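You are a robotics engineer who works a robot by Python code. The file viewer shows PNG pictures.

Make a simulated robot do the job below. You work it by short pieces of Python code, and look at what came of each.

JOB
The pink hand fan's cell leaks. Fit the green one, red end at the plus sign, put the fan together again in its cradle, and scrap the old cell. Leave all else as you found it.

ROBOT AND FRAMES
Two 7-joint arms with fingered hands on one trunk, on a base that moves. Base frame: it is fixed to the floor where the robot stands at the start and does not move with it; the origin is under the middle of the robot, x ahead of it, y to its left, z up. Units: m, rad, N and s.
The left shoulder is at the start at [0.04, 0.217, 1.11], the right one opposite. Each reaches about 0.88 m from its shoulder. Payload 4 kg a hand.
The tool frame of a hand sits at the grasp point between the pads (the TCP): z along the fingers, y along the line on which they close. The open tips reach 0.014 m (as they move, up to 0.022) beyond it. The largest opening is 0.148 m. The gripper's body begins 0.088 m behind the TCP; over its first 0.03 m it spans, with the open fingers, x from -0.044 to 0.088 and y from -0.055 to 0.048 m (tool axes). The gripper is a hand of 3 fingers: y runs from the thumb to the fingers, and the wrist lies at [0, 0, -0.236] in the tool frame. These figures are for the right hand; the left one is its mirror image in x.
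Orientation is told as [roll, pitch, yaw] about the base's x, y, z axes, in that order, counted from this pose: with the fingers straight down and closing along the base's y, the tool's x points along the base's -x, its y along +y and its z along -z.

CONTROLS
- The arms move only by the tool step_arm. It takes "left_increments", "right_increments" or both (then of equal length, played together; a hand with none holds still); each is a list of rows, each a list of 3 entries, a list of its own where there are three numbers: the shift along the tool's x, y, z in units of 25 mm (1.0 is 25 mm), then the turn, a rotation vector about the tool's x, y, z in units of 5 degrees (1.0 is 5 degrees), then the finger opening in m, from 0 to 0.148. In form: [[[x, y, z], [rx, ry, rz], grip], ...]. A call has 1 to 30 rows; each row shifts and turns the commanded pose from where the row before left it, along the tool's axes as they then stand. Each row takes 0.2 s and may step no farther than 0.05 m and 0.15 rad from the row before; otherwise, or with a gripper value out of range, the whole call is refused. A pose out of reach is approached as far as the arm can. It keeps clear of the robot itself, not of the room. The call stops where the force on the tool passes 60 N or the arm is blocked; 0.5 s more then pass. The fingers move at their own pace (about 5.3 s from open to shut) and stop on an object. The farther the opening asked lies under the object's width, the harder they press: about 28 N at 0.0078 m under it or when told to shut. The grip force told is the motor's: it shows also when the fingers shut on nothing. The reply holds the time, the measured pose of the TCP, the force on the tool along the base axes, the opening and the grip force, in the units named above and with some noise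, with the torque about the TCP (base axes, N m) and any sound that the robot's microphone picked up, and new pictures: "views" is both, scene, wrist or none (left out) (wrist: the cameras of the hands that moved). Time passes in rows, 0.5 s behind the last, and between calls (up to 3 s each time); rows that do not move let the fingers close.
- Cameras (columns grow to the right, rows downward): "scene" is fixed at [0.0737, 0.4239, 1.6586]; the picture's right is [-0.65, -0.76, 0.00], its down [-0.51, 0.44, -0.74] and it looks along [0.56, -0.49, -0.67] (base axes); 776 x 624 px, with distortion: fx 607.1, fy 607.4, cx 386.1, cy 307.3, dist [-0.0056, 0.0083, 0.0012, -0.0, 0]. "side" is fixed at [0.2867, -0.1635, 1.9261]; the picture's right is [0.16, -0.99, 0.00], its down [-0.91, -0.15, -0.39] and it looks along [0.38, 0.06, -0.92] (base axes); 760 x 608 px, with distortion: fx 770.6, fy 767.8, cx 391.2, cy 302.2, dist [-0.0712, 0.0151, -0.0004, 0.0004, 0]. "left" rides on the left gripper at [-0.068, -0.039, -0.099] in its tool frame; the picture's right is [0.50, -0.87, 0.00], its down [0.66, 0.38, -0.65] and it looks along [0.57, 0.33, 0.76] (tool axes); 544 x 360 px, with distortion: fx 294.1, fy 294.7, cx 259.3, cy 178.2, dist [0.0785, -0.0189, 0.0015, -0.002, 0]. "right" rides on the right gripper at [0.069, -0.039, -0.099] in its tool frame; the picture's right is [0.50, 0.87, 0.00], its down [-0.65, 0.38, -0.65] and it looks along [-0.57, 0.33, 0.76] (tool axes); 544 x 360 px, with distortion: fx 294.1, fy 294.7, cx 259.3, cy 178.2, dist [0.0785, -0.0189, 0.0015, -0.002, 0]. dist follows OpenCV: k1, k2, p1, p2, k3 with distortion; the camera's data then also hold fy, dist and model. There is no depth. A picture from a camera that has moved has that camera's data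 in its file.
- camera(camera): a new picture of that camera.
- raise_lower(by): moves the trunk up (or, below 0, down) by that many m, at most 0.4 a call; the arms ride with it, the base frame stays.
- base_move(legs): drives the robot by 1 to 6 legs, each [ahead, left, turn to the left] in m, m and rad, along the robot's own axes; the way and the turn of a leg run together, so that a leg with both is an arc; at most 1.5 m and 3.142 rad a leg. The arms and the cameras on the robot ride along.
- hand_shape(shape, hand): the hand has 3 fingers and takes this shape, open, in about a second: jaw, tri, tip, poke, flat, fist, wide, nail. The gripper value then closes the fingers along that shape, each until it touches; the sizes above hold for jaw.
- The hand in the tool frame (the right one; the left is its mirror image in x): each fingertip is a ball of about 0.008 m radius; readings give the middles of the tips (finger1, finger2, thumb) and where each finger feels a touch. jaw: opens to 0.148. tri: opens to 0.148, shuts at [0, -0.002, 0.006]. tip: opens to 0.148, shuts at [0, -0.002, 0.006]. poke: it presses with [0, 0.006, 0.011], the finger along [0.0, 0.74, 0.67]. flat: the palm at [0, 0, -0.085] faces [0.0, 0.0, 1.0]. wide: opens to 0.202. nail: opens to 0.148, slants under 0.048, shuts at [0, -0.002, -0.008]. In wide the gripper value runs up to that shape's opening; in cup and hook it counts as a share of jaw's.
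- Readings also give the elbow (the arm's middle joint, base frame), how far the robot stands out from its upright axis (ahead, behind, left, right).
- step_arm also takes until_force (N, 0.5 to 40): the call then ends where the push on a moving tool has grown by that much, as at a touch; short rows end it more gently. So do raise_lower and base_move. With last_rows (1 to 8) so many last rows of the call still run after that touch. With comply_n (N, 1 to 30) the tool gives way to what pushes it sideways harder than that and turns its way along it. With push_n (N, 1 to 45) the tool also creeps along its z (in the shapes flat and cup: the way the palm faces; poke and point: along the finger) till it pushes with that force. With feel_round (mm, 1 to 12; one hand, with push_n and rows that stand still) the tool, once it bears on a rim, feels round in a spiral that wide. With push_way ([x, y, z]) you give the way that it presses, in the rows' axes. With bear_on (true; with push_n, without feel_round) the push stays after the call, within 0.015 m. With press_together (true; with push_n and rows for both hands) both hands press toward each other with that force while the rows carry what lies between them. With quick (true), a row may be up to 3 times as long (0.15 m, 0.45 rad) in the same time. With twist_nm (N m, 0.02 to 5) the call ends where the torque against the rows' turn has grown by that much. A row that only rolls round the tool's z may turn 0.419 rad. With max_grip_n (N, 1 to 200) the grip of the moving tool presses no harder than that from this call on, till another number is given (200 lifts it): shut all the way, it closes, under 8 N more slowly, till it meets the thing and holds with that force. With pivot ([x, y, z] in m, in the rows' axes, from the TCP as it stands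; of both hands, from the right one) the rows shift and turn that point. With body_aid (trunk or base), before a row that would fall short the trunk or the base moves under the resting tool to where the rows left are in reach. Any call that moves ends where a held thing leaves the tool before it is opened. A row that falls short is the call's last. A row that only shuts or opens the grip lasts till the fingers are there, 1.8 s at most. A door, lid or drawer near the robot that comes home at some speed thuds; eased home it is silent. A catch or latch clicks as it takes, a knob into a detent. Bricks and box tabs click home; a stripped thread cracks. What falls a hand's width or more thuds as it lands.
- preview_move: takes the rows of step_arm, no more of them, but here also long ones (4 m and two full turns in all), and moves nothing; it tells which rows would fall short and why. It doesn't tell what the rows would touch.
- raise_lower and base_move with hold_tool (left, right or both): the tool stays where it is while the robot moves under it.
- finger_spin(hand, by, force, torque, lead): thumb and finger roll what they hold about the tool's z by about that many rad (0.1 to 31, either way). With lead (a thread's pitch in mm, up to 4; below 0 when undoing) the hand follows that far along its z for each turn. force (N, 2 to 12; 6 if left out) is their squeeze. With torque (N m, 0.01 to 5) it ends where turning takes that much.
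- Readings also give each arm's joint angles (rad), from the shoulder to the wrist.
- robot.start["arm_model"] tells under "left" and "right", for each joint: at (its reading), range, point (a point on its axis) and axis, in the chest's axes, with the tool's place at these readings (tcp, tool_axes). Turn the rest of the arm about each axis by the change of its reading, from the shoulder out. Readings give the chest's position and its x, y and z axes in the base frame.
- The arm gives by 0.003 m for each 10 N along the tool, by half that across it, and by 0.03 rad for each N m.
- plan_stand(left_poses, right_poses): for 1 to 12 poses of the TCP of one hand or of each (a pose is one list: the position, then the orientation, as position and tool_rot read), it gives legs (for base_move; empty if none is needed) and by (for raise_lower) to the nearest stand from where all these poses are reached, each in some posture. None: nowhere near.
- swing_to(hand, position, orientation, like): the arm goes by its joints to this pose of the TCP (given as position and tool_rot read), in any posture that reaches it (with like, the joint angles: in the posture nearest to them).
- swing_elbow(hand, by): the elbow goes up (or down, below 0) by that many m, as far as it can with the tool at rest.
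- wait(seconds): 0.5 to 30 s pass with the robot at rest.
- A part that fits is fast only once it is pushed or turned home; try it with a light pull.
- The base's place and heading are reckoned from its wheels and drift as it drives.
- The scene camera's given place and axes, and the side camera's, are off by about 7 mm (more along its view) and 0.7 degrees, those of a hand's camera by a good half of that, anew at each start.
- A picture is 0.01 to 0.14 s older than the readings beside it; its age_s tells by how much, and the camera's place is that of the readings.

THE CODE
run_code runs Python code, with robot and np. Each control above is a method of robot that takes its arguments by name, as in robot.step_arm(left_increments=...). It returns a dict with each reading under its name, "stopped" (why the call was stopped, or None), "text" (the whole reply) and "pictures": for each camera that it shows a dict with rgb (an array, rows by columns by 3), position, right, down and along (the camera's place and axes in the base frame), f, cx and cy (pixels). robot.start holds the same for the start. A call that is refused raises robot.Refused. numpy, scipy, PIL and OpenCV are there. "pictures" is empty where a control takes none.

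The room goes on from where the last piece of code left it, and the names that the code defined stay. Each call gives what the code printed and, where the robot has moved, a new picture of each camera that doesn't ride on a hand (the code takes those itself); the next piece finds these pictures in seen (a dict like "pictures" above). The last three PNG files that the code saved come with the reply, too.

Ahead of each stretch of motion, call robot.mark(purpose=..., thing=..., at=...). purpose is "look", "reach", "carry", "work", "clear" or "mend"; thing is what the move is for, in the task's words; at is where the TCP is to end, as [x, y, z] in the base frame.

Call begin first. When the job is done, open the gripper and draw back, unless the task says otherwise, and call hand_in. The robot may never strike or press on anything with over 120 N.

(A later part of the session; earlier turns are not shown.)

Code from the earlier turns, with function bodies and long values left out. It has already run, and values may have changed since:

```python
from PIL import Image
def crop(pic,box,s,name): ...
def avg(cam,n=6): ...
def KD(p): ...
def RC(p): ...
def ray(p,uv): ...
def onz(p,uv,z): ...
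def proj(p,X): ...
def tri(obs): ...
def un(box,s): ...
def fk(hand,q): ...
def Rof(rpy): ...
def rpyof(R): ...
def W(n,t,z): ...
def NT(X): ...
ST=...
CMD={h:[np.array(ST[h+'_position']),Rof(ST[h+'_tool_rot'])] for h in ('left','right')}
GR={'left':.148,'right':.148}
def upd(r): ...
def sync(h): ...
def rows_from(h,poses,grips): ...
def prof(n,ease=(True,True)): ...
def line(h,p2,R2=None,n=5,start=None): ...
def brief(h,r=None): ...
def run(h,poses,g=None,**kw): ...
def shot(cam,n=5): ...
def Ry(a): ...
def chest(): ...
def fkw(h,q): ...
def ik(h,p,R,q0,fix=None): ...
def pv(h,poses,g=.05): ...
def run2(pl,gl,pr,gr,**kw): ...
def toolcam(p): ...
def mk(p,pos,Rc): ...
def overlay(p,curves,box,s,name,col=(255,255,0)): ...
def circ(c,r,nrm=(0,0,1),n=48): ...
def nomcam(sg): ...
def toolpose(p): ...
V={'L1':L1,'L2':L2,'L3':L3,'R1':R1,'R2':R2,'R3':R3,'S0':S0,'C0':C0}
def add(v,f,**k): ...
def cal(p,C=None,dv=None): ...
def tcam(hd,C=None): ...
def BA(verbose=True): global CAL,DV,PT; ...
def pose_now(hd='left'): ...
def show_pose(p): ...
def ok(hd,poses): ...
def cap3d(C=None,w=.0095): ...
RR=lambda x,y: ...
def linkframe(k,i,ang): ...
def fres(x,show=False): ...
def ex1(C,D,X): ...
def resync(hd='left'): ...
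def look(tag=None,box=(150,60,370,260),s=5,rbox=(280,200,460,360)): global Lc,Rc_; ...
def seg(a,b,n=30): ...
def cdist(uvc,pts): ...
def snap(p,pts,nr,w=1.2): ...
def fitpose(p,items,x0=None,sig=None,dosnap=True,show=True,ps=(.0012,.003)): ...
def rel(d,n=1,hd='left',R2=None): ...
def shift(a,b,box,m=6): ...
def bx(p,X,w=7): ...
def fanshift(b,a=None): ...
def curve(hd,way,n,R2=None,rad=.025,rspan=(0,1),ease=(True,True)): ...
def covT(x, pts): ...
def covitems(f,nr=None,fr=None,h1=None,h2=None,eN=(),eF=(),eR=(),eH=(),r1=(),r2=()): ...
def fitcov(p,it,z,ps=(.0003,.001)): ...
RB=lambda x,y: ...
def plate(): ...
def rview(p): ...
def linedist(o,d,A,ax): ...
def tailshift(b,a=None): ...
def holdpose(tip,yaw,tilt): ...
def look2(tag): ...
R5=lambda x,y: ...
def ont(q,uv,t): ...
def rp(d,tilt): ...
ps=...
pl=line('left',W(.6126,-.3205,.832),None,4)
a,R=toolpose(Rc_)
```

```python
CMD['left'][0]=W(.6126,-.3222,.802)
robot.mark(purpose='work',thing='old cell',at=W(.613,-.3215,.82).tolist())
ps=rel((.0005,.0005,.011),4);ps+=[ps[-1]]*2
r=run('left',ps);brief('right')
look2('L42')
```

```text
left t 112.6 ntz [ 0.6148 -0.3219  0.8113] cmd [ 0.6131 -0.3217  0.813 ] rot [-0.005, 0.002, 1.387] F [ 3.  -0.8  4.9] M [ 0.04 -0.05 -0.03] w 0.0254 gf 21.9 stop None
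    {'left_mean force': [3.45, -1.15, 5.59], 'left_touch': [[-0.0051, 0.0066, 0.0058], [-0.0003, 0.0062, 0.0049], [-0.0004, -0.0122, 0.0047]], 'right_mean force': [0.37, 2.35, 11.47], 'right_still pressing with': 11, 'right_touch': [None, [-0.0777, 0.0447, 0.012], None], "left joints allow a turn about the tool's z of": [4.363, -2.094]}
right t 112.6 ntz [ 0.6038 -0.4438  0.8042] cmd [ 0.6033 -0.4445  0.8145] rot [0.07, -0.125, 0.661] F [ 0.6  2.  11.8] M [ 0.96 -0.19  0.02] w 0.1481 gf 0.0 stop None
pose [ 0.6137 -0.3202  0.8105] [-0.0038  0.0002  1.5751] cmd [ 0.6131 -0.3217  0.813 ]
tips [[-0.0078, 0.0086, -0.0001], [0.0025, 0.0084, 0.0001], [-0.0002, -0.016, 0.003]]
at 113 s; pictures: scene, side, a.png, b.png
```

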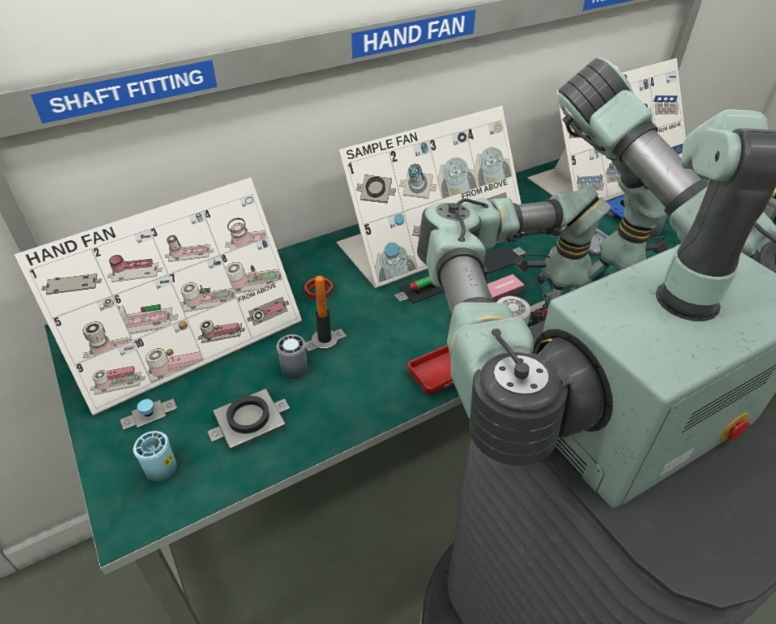

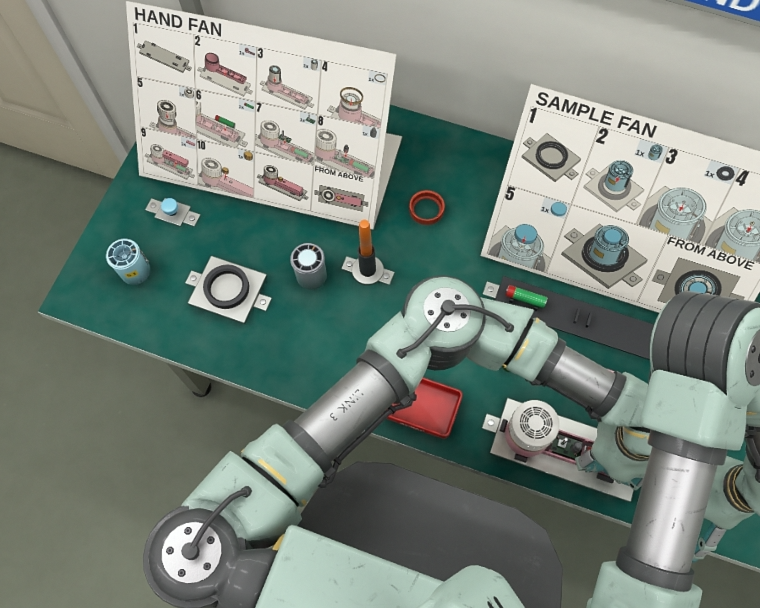

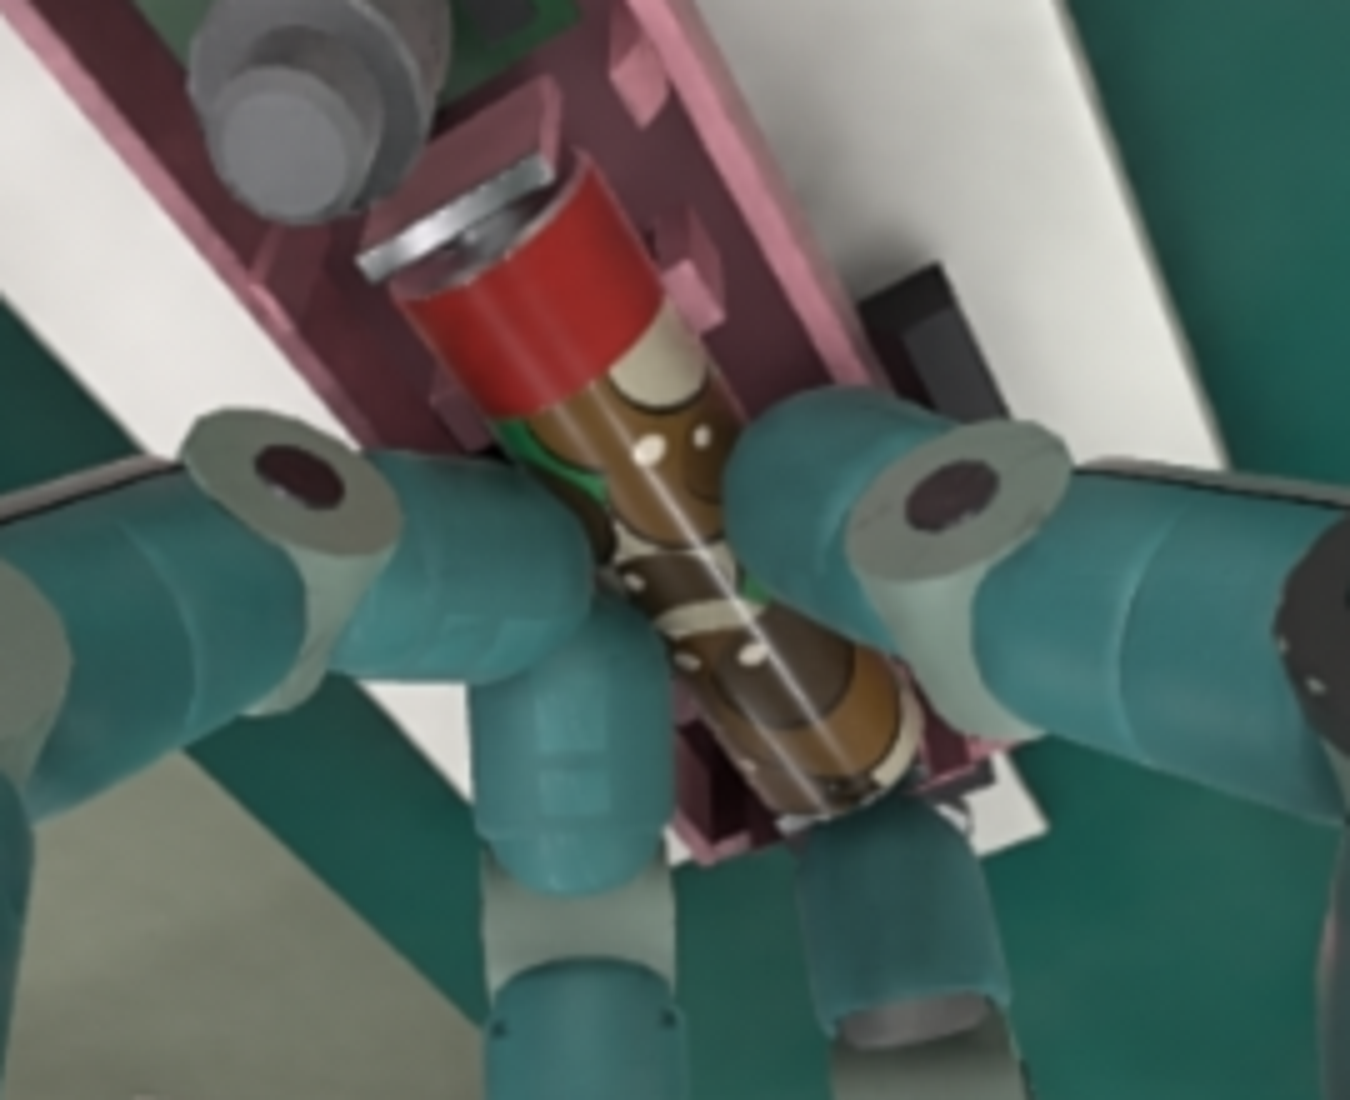

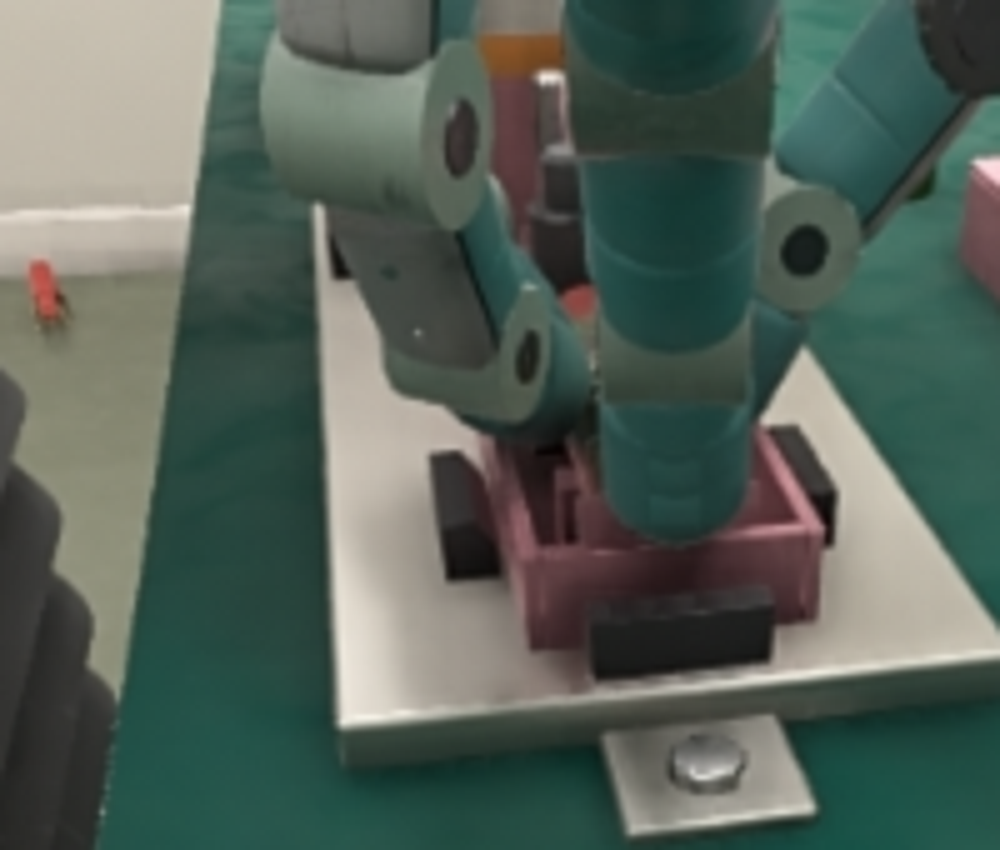

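```python
import inspect
print(CMD['left'][0], NT(CMD['left'][0]), GR)
look2('c1')
```

```text
[ 0.5422 -0.4306  0.813 ] [ 0.6131 -0.3217  0.813 ] {'left': 0.0, 'right': 0.148}
pose [ 0.6137 -0.3202  0.8105] [-0.0038  0.0002  1.5751] cmd [ 0.6131 -0.3217  0.813 ]
tips [[-0.0078, 0.0086, -0.0001], [0.0025, 0.0084, 0.0001], [-0.0002, -0.016, 0.003]]
at 113 s; pictures: a.png, b.png
```

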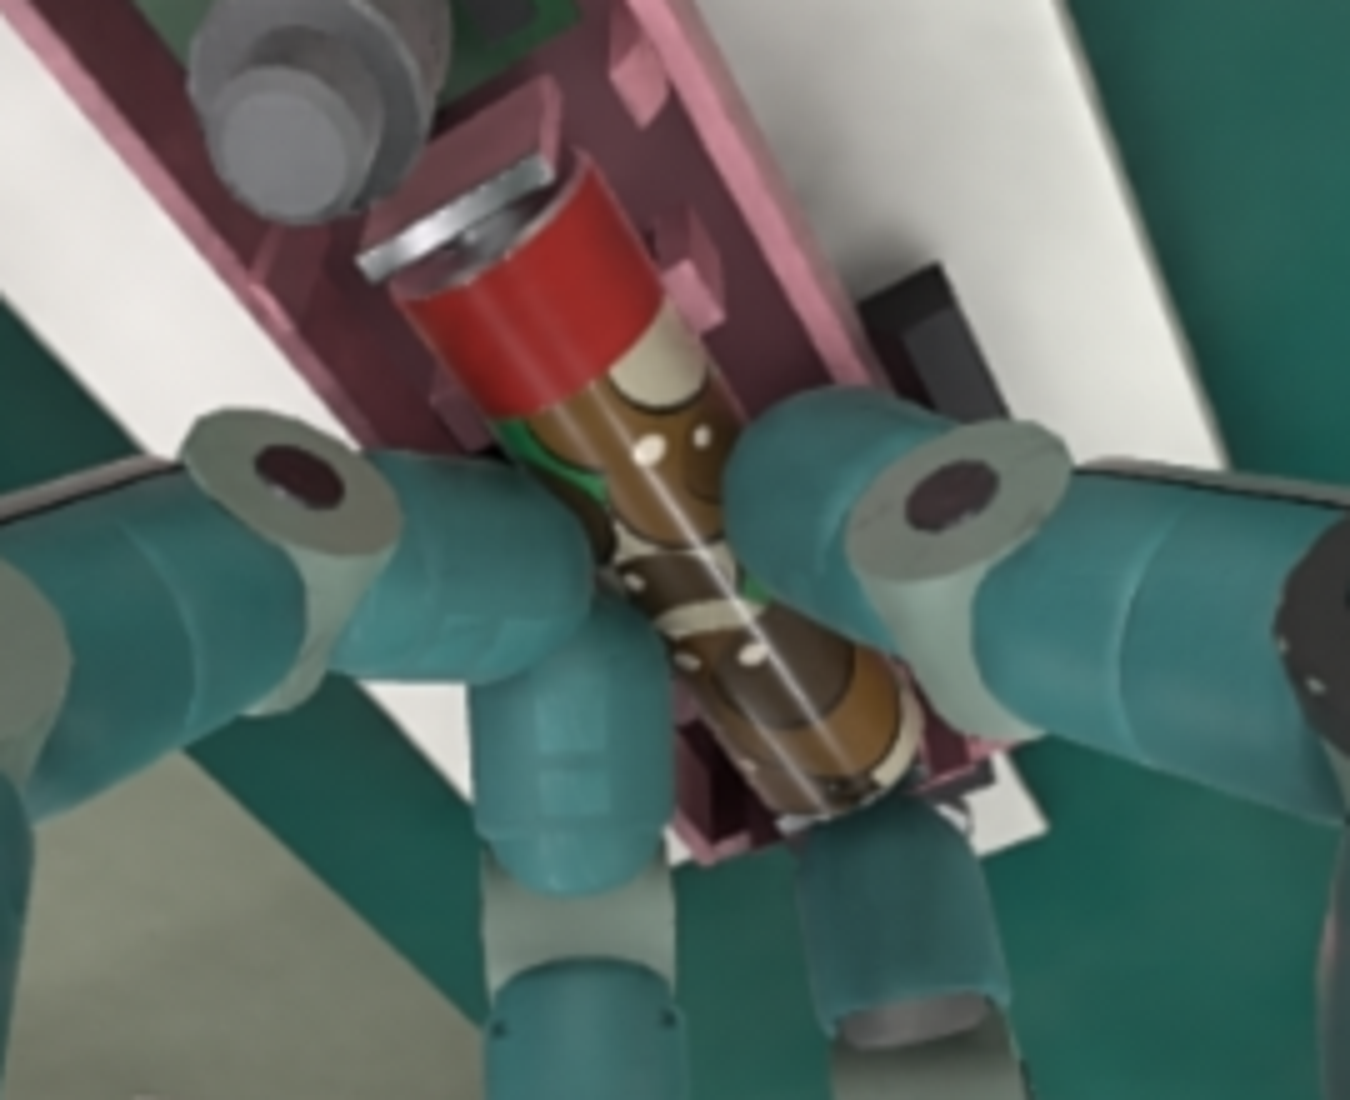

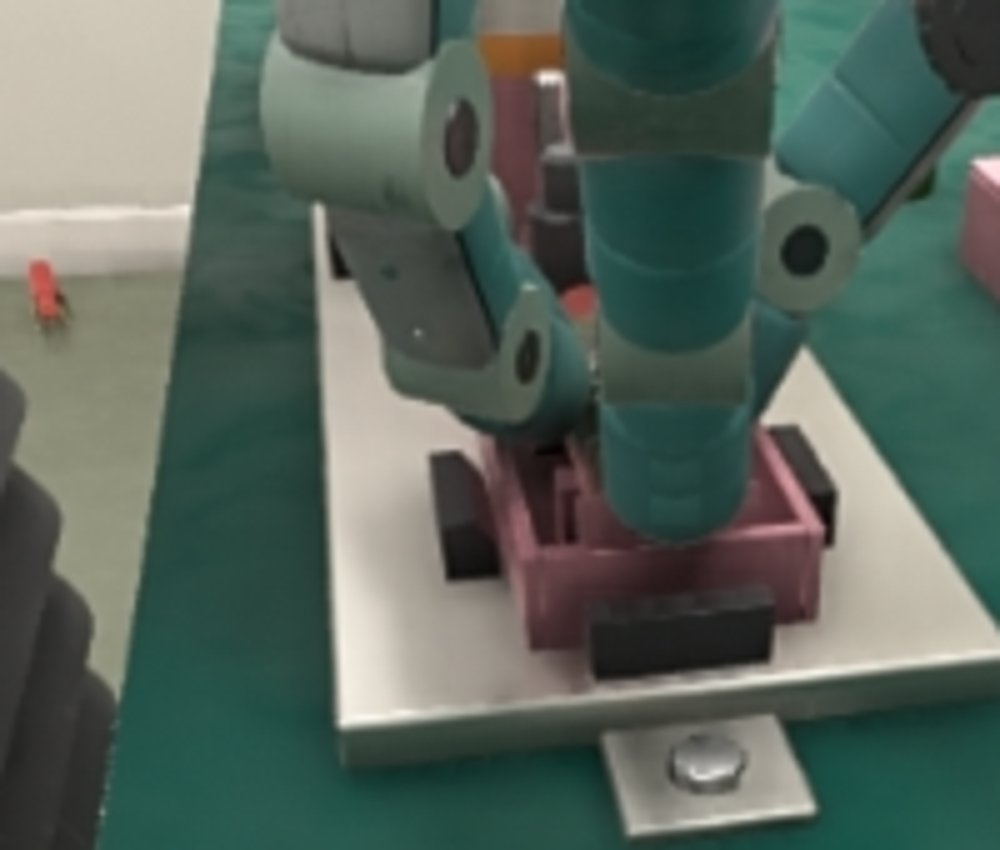

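```python
robot.mark(purpose='work',thing='old cell',at=list(W(.6137,-.3217,.820)))
r=run('left',rel((.0006,0,.004),4),0.0)
print(r['text'])
look2('c2')
```

```text
left t 113.5 ntz [ 0.6143 -0.3228  0.8102] cmd [ 0.6137 -0.3217  0.817 ] rot [-0.003, 0.0, 1.385] F [ 2.4 -1.1 -1.4] M [ 0.04 -0.04 -0.02] w 0.0247 gf 22.1 stop None
    {'left_touch': [[-0.0047, 0.0071, 0.0053], [-0.0002, 0.0073, 0.0042], [0.0003, -0.0127, 0.0059]], 'right_still pressing with': 11, 'right_touch': [None, [-0.0768, 0.0456, 0.0112], None], "left joints allow a turn about the tool's z of": [4.189, -2.094]}
time: 113.5
left_position: [0.5431, -0.4319, 0.8102]
left_tool_rot: [-0.003, 0.0, 1.385]
left_contact_force: [2.2, -1.5, -1.4]
left_moment: [0.03, -0.05, -0.02]
left_grip_width: 0.0247
left_grasp_force: 22.1
left_shape: jaw
left_fingertips: [[-0.0077, 0.0103, 0.0009], [0.0025, 0.0084, 0.0001], [0.0001, -0.0156, 0.0042]]
left_touch: [[-0.0047, 0.0071, 0.0053], [-0.0002, 0.0073, 0.0042], [0.0003, -0.0127, 0.0059]]
left_joint angles: [1.497, -0.312, -1.696, 1.421, -2.173, 1.758, 1.201]
left_elbow: [0.607, -0.1657, 1.0825]
right_position: [0.5102, -0.5486, 0.8041]
right_tool_rot: [0.072, -0.125, 0.661]
right_contact_force: [-0.8, 2.0, 10.3]
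right_still pressing with: 11
right_moment: [0.97, -0.4, 0.09]
right_grip_width: 0.148
right_grasp_force: 0.1
right_shape: jaw
right_fingertips: [[0.0709, 0.0408, 0.0063], [-0.0717, 0.0412, 0.0065], [0.0003, -0.0818, 0.0059]]
right_touch: [-, [-0.0768, 0.0456, 0.0112], -]
right_joint angles: [2.042, -0.152, 2.421, 2.253, 1.36, 0.979, -1.449]
right_elbow: [0.5532, -0.4136, 1.2563]
left joints allow a turn about the tool's z of: [4.189, -2.094]
trunk travel left (down, up): [-0.281, 0.225]
robot x, y, heading: [0.2203, -0.1629, -0.186]
stands out: [0.451, 0.276, 0.285, 0.447]
chest position: [0.2265, -0.1678, 1.1101]
chest axes: [[0.9828, -0.1846, -0.004], [0.1846, 0.9828, 0.0008], [0.0037, -0.0015, 1.0]]
pose [ 0.6136 -0.3227  0.8113] [-0.0042 -0.0016  1.5741] cmd [ 0.6137 -0.3217  0.817 ]
tips [[-0.0077, 0.0103, 0.0009], [0.0025, 0.0084, 0.0001], [0.0001, -0.0156, 0.0042]]
at 114 s; pictures: scene, side, a.png, b.png
```

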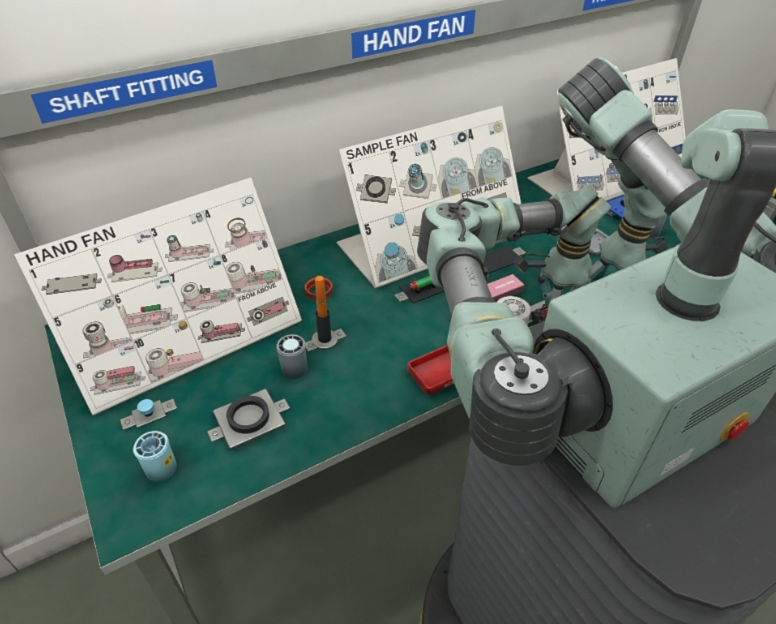

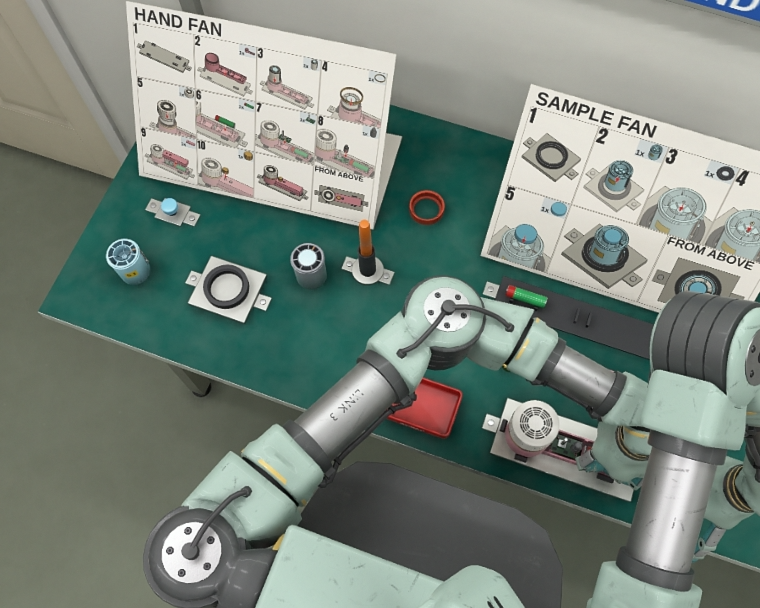

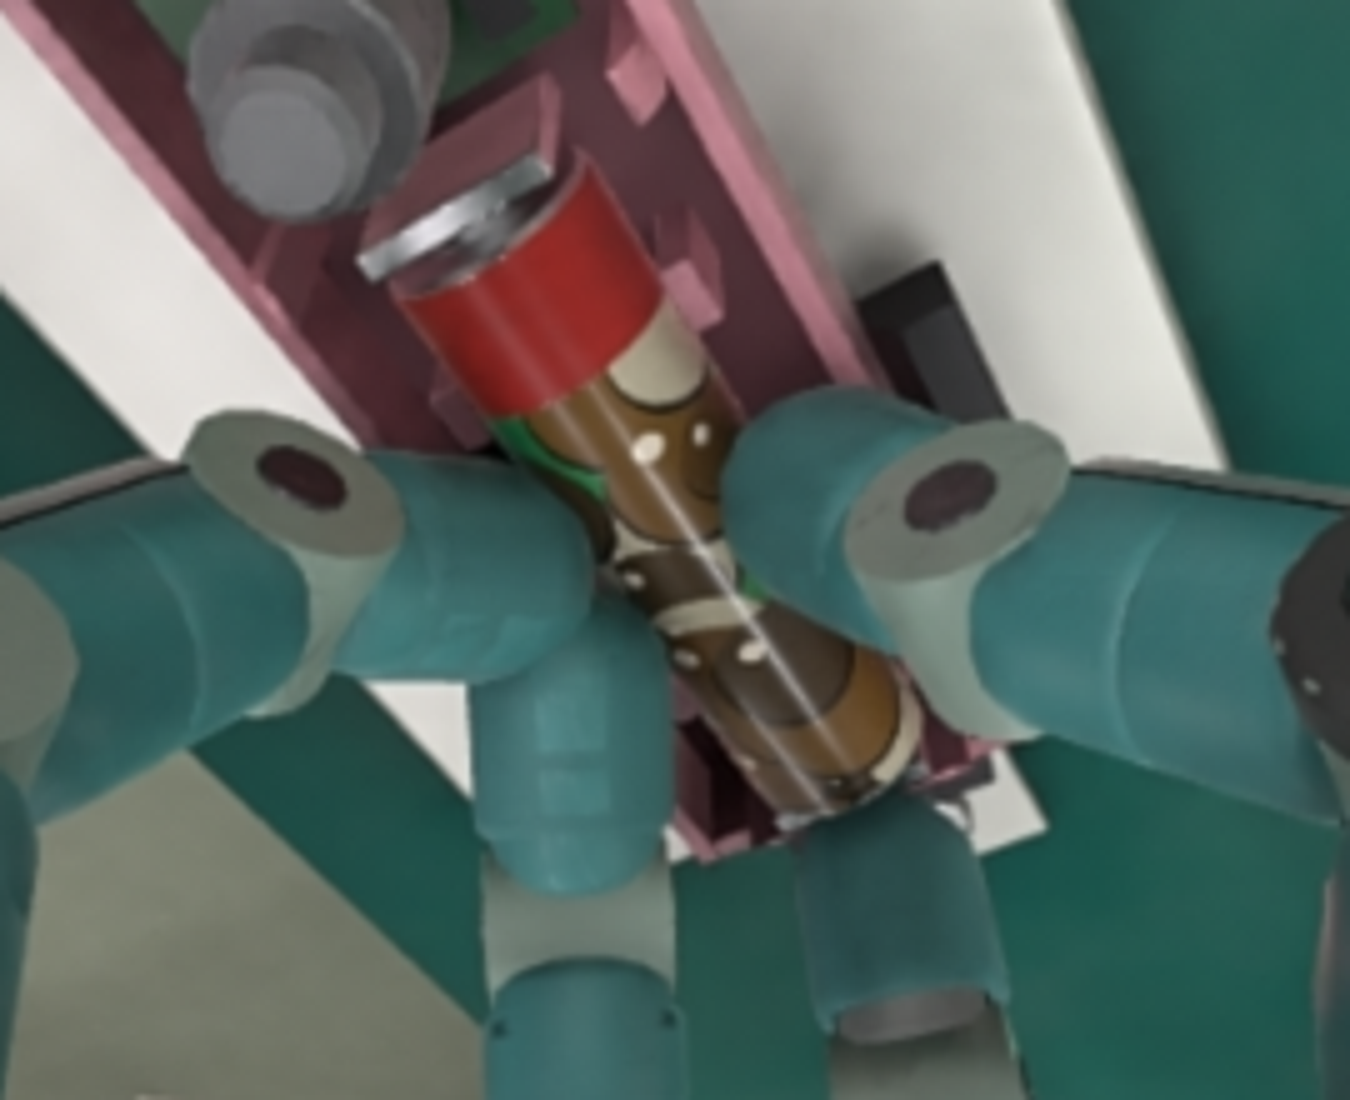

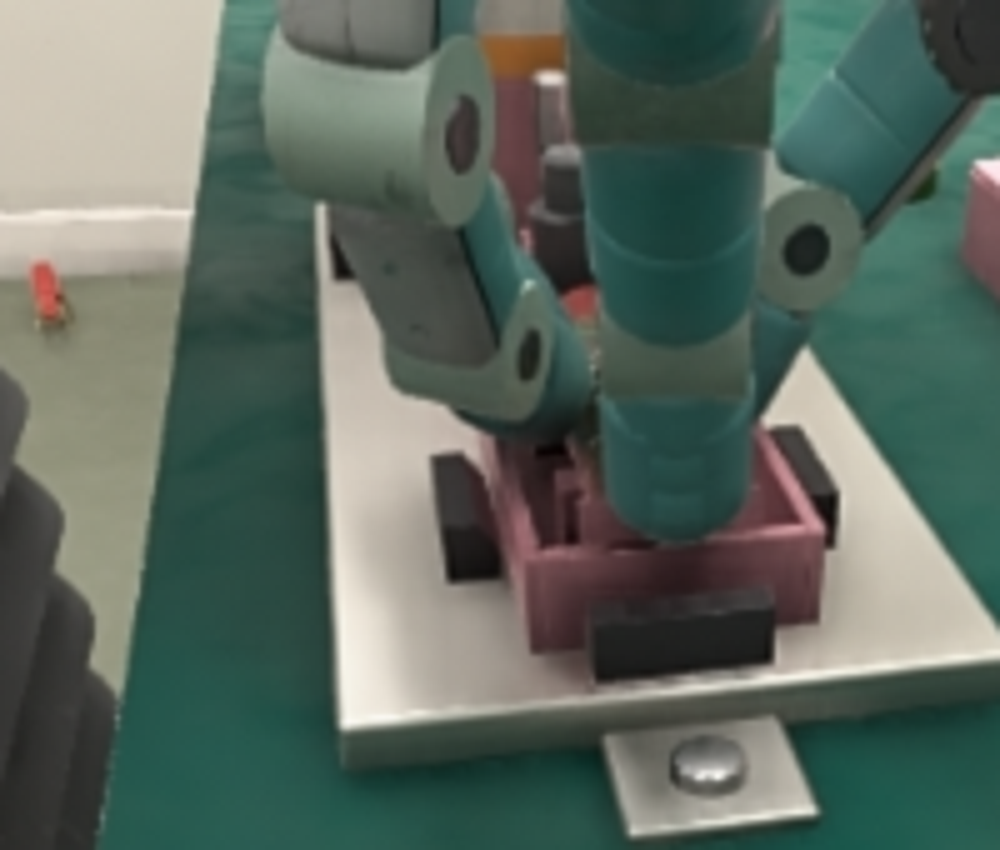

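```python
r=run('left',rel((.0003,0,.004),4),0.0)
print(r['left_fingertips'],r.get('heard'),NT(r['right_contact_force']))
look2('c3')
```

```text
left t 114.9 ntz [ 0.6136 -0.3223  0.8195] cmd [ 0.614  -0.3217  0.821 ] rot [-0.003, 0.002, 1.387] F [0.8 1.4 5.1] M [-0.03 -0.02  0.  ] w 0.0202 gf 5.3 stop None
    {'left_touch': [[-0.0114, 0.0022, 0.0118], [0.0078, -0.0027, 0.0094], [0.0003, -0.0089, 0.0099]], 'right_still pressing with': 11, 'right_touch': [None, [-0.0762, 0.0453, 0.0119], None], "left joints allow a turn about the tool's z of": [4.189, -2.094]}
[[-0.0111, 0.0066, 0.0026], [0.0078, 0.0029, 0.0003], [-0.0003, -0.0129, 0.0038]] None [-0.6824  2.5168 11.    ]
pose [ 0.6135 -0.3212  0.8186] [-0.0025  0.0018  1.5762] cmd [ 0.614  -0.3217  0.821 ]
tips [[-0.0111, 0.0066, 0.0026], [0.0078, 0.0029, 0.0003], [-0.0003, -0.0129, 0.0038]]
at 115 s; pictures: scene, side, a.png, b.png
```

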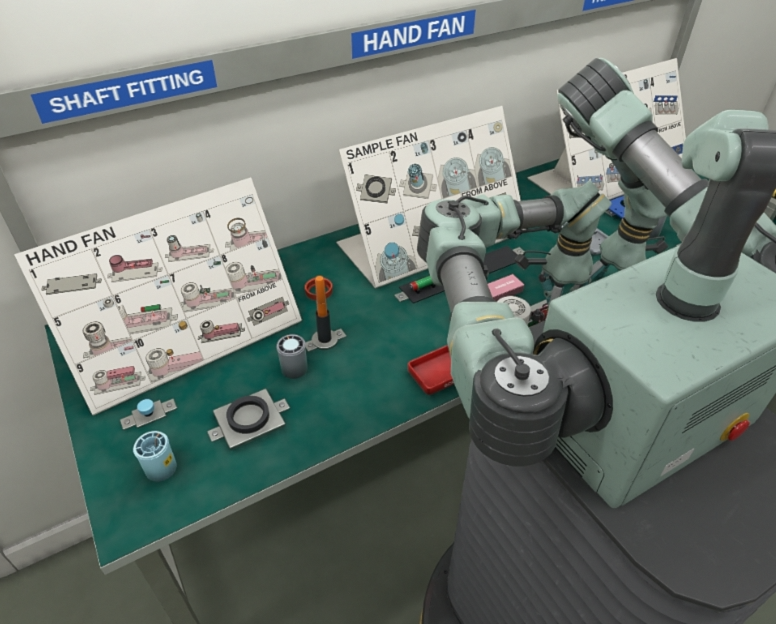

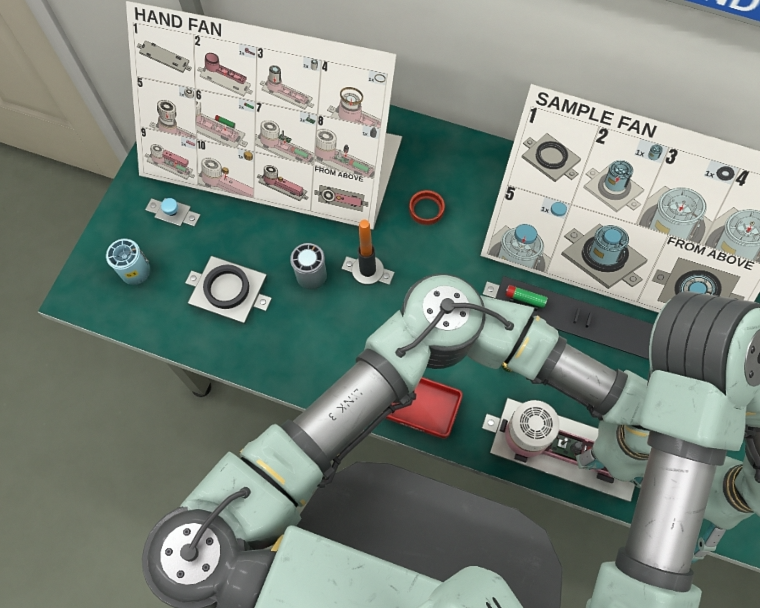

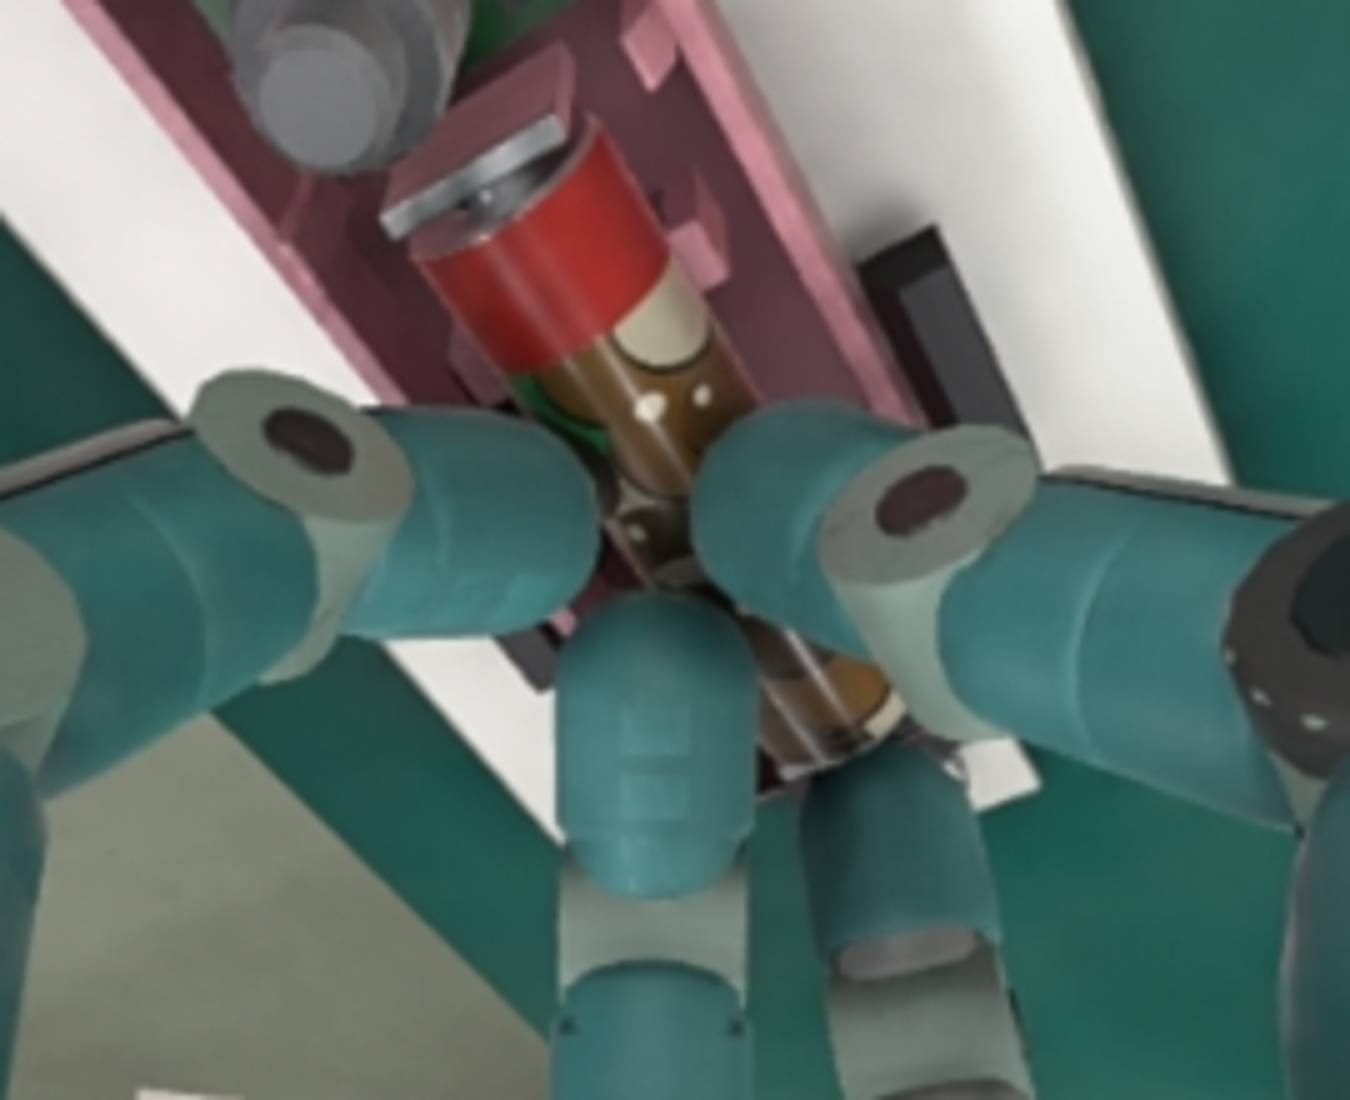

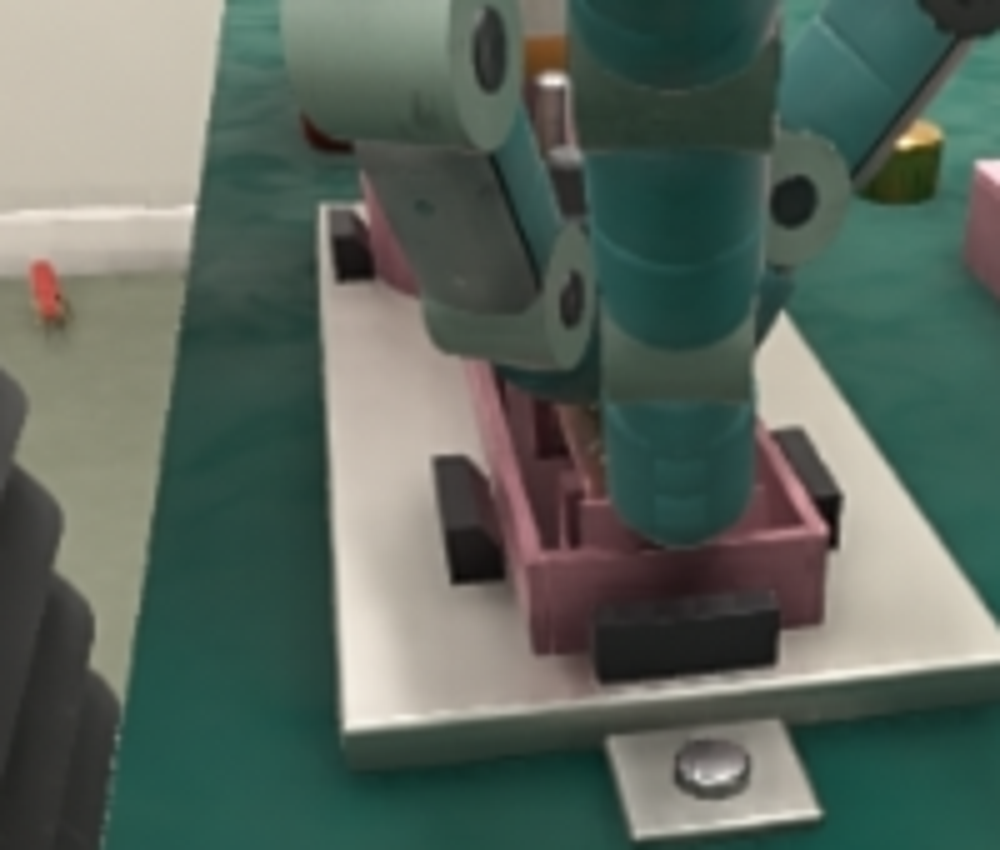

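```python
for k,v in V.items():
    try: print(k,v['cam'],NT(v['position']).round(3),v['st']['time'],v['st']['left_grip_width'],v['st']['left_shape'])
    except Exception as e: print(k,e)
S=shot('side',8);Sc=shot('scene',8)
crop(S,(320,200,420,300),10,'a.png');crop(Sc,(280,260,380,360),10,'b.png')
```

```text
L1 'time'
L2 left [ 0.831 -0.222  1.076] 7.3 0.1478 jaw
L3 left [ 0.711 -0.283  1.028] 10.3 0.0698 jaw
R1 'time'
R2 right [ 0.487 -0.455  1.057] 7.3 0.1478 jaw
R3 right [ 0.487 -0.579  1.026] 10.3 0.0698 jaw
S0 'st'
C0 'st'
L4 left [ 0.689 -0.294  0.982] 12.1 0.0295 jaw
R4 right [ 0.487 -0.579  1.026] 12.1 0.0295 jaw
L5 left [ 0.684 -0.296  0.94 ] 14.8 0.0293 jaw
L5r right [ 0.487 -0.579  1.026] 14.8 0.0293 jaw
L6 left [ 0.684 -0.294  0.939] 16.6 0.0206 jaw
L6r right [ 0.487 -0.579  1.026] 16.6 0.0206 jaw
L7 left [ 0.683 -0.295  0.942] 18.2 0.0202 jaw
L7r right [ 0.487 -0.579  1.026] 18.2 0.0202 jaw
L8 left [ 0.684 -0.294  0.955] 19.6 0.0192 jaw
L8r right [ 0.487 -0.579  1.026] 19.6 0.0192 jaw
L9 left [ 0.781 -0.186  0.901] 22.6 0.0203 jaw
L9r right [ 0.487 -0.579  1.026] 22.6 0.0203 jaw
L10 left [ 0.781 -0.186  0.895] 25.6 0.0352 jaw
L10r right [ 0.487 -0.579  1.026] 25.6 0.0352 jaw
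L11 left [ 0.648 -0.233  0.954] 29.3 0.073 jaw
L11r right [ 0.487 -0.579  1.026] 29.3 0.073 jaw
L12 left [ 0.647 -0.23   0.921] 32.7 0.0502 jaw
L12r right [ 0.487 -0.579  1.026] 32.7 0.0502 jaw
L13 left [ 0.646 -0.232  0.929] 34.5 0.0502 jaw
L13r right [ 0.487 -0.579  1.026] 34.5 0.0502 jaw
L14 left [ 0.646 -0.235  0.968] 37.1 0.0506 jaw
L14r right [ 0.487 -0.579  1.026] 37.1 0.0506 jaw
L15 left [ 0.647 -0.233  0.938] 39.3 0.0497 jaw
L15r right [ 0.487 -0.579  1.025] 39.3 0.0497 jaw
L16 left [ 0.647 -0.235  0.928] 41.0 0.0502 jaw
L16r right [ 0.487 -0.579  1.026] 41.0 0.0502 jaw
L17 left [ 0.648 -0.237  0.937] 42.4 0.0502 jaw
L17r right [ 0.487 -0.579  1.026] 42.4 0.0502 jaw
L18 left [ 0.759 -0.2    0.91 ] 45.4 0.0502 jaw
L18r right [ 0.487 -0.579  1.026] 45.4 0.0502 jaw
L19 left [ 0.759 -0.199  0.902] 47.2 0.0506 jaw
L19r right [ 0.487 -0.579  1.026] 47.2 0.0506 jaw
L20 left [ 0.759 -0.2    0.902] 48.8 0.0687 jaw
L21 left [ 0.654 -0.252  0.949] 51.3 0.0424 jaw
L21r right [ 0.487 -0.579  1.026] 51.3 0.0424 jaw
L22 left [ 0.651 -0.256  0.916] 54.0 0.0345 jaw
L22r right [ 0.487 -0.579  1.026] 54.0 0.0345 jaw
L23 left [ 0.651 -0.256  0.913] 56.7 0.0176 jaw
L23r right [ 0.487 -0.579  1.026] 56.7 0.0176 jaw
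L24 left [ 0.651 -0.256  0.919] 58.2 0.0142 jaw
L24r right [ 0.487 -0.579  1.026] 58.2 0.0142 jaw
L25 left [ 0.652 -0.255  0.937] 60.1 0.1413 nail
L25r right [ 0.487 -0.579  1.026] 60.1 0.1413 nail
L26 left [ 0.651 -0.256  0.933] 65.9 0.03 nail
L26r right [ 0.487 -0.579  1.026] 65.9 0.03 nail
L27 left [ 0.652 -0.255  0.9  ] 68.8 0.0333 nail
L27r right [ 0.487 -0.579  1.026] 68.8 0.0333 nail
L28 left [ 0.652 -0.254  0.898] 71.7 0.0225 nail
L28r right [ 0.487 -0.579  1.026] 71.7 0.0225 nail
L29 left [ 0.651 -0.254  0.903] 73.2 0.0172 nail
L29r right [ 0.487 -0.579  1.026] 73.2 0.0172 nail
L30 left [ 0.651 -0.254  0.901] 76.3 0.0177 nail
L30r right [ 0.602 -0.532  0.905] 76.3 0.0177 nail
L31 left [ 0.651 -0.254  0.902] 78.6 0.0177 nail
L31r right [ 0.602 -0.534  0.89 ] 78.6 0.0177 nail
L32 left [ 0.651 -0.257  0.898] 83.6 0.0197 nail
L32r right [ 0.601 -0.536  0.888] 83.6 0.0197 nail
L33 left [ 0.651 -0.256  0.909] 85.6 0.0 nail
L33r right [ 0.601 -0.534  0.888] 85.6 0.0 nail
L34 left [ 0.652 -0.252  0.9  ] 89.0 0.0343 nail
L34r right [ 0.601 -0.534  0.888] 89.0 0.0343 nail
L35 left [ 0.652 -0.251  0.9  ] 90.4 0.0331 nail
L35r right [ 0.584 -0.532  0.897] 90.4 0.0331 nail
L36 left [ 0.651 -0.251  0.9  ] 92.5 0.035 nail
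L36r right [ 0.584 -0.523  0.9  ] 92.5 0.035 nail
L37 left [ 0.652 -0.251  0.9  ] 93.8 0.0343 nail
L37r right [ 0.585 -0.52   0.894] 93.8 0.0343 nail
L38 left [ 0.652 -0.251  0.9  ] 96.9 0.0343 nail
L38r right [ 0.584 -0.527  0.892] 96.9 0.0343 nail
L39 left [ 0.653 -0.252  0.928] 104.3 0.0259 jaw
L39r right [ 0.582 -0.529  0.903] 104.3 0.0259 jaw
L40 left [ 0.653 -0.253  0.911] 109.2 0.0276 jaw
L40r right [ 0.584 -0.535  0.891] 109.2 0.0276 jaw
L41 left [ 0.652 -0.254  0.911] 111.2 0.0272 jaw
L41r right [ 0.584 -0.532  0.893] 111.2 0.0272 jaw
L42 left [ 0.652 -0.252  0.91 ] 112.6 0.0254 jaw
L42r right [ 0.585 -0.535  0.892] 112.6 0.0254 jaw
c1 left [ 0.652 -0.252  0.91 ] 112.6 0.0254 jaw
c1r right [ 0.585 -0.535  0.892] 112.6 0.0254 jaw
c2 left [ 0.652 -0.254  0.911] 113.5 0.0247 jaw
c2r right [ 0.585 -0.535  0.892] 113.5 0.0247 jaw
c3 left [ 0.652 -0.252  0.918] 114.9 0.0202 jaw
c3r right [ 0.584 -0.534  0.892] 114.9 0.0202 jaw
at 115 s; pictures: a.png, b.png
```

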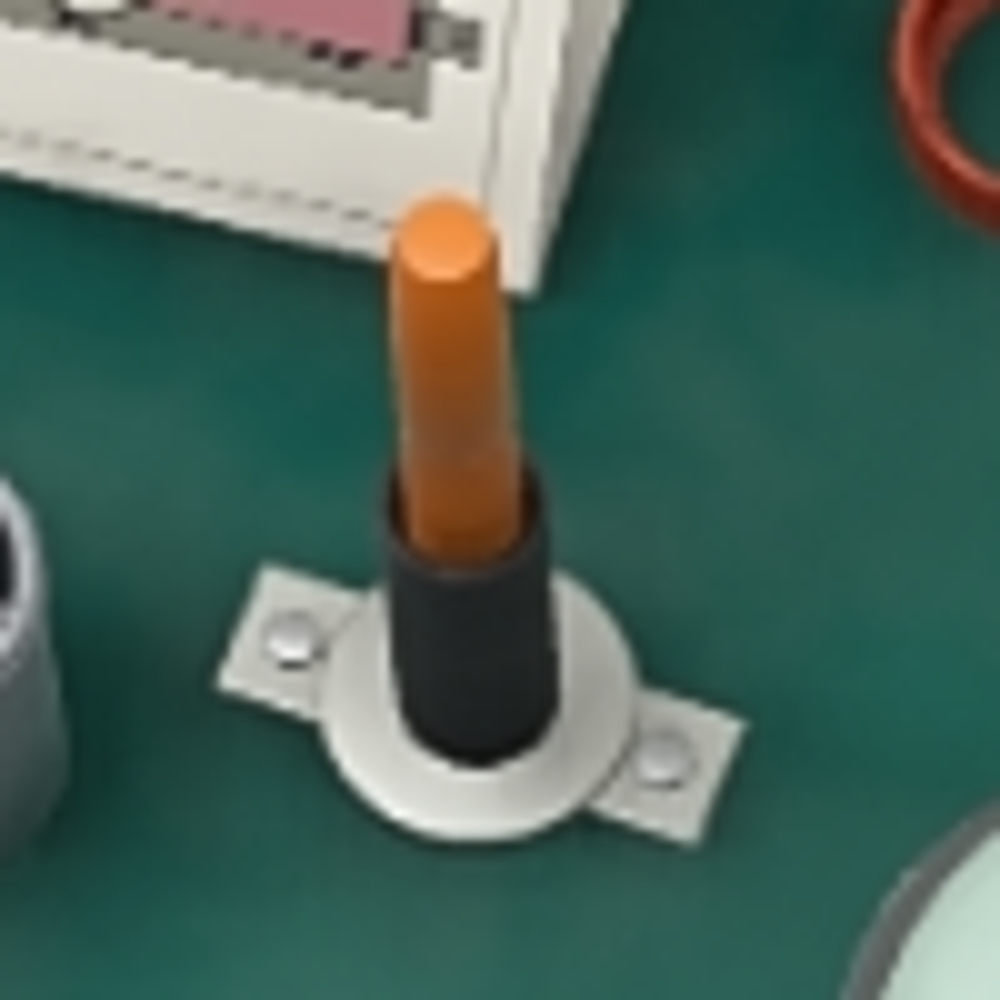

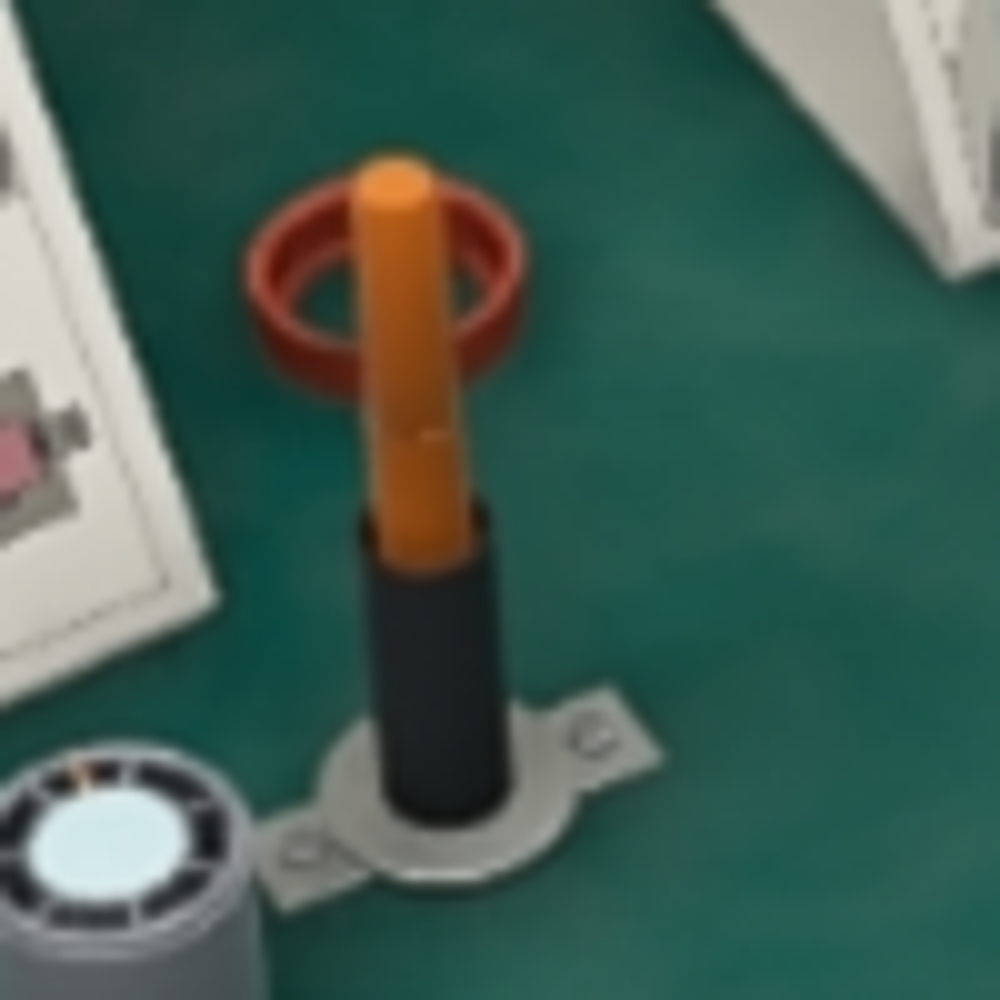

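```python
crop(V['L25'],(170,20,380,220),6,'a.png');crop(V['L21'],(170,10,380,200),6,'b.png')
im=Image.fromarray(V['L39r']['rgb']).crop((220,190,400,360)).rotate(180); im.resize((1080,1020),Image.BICUBIC).save('c.png')
```

```text
at 115 s; pictures: a.png, b.png, c.png
```

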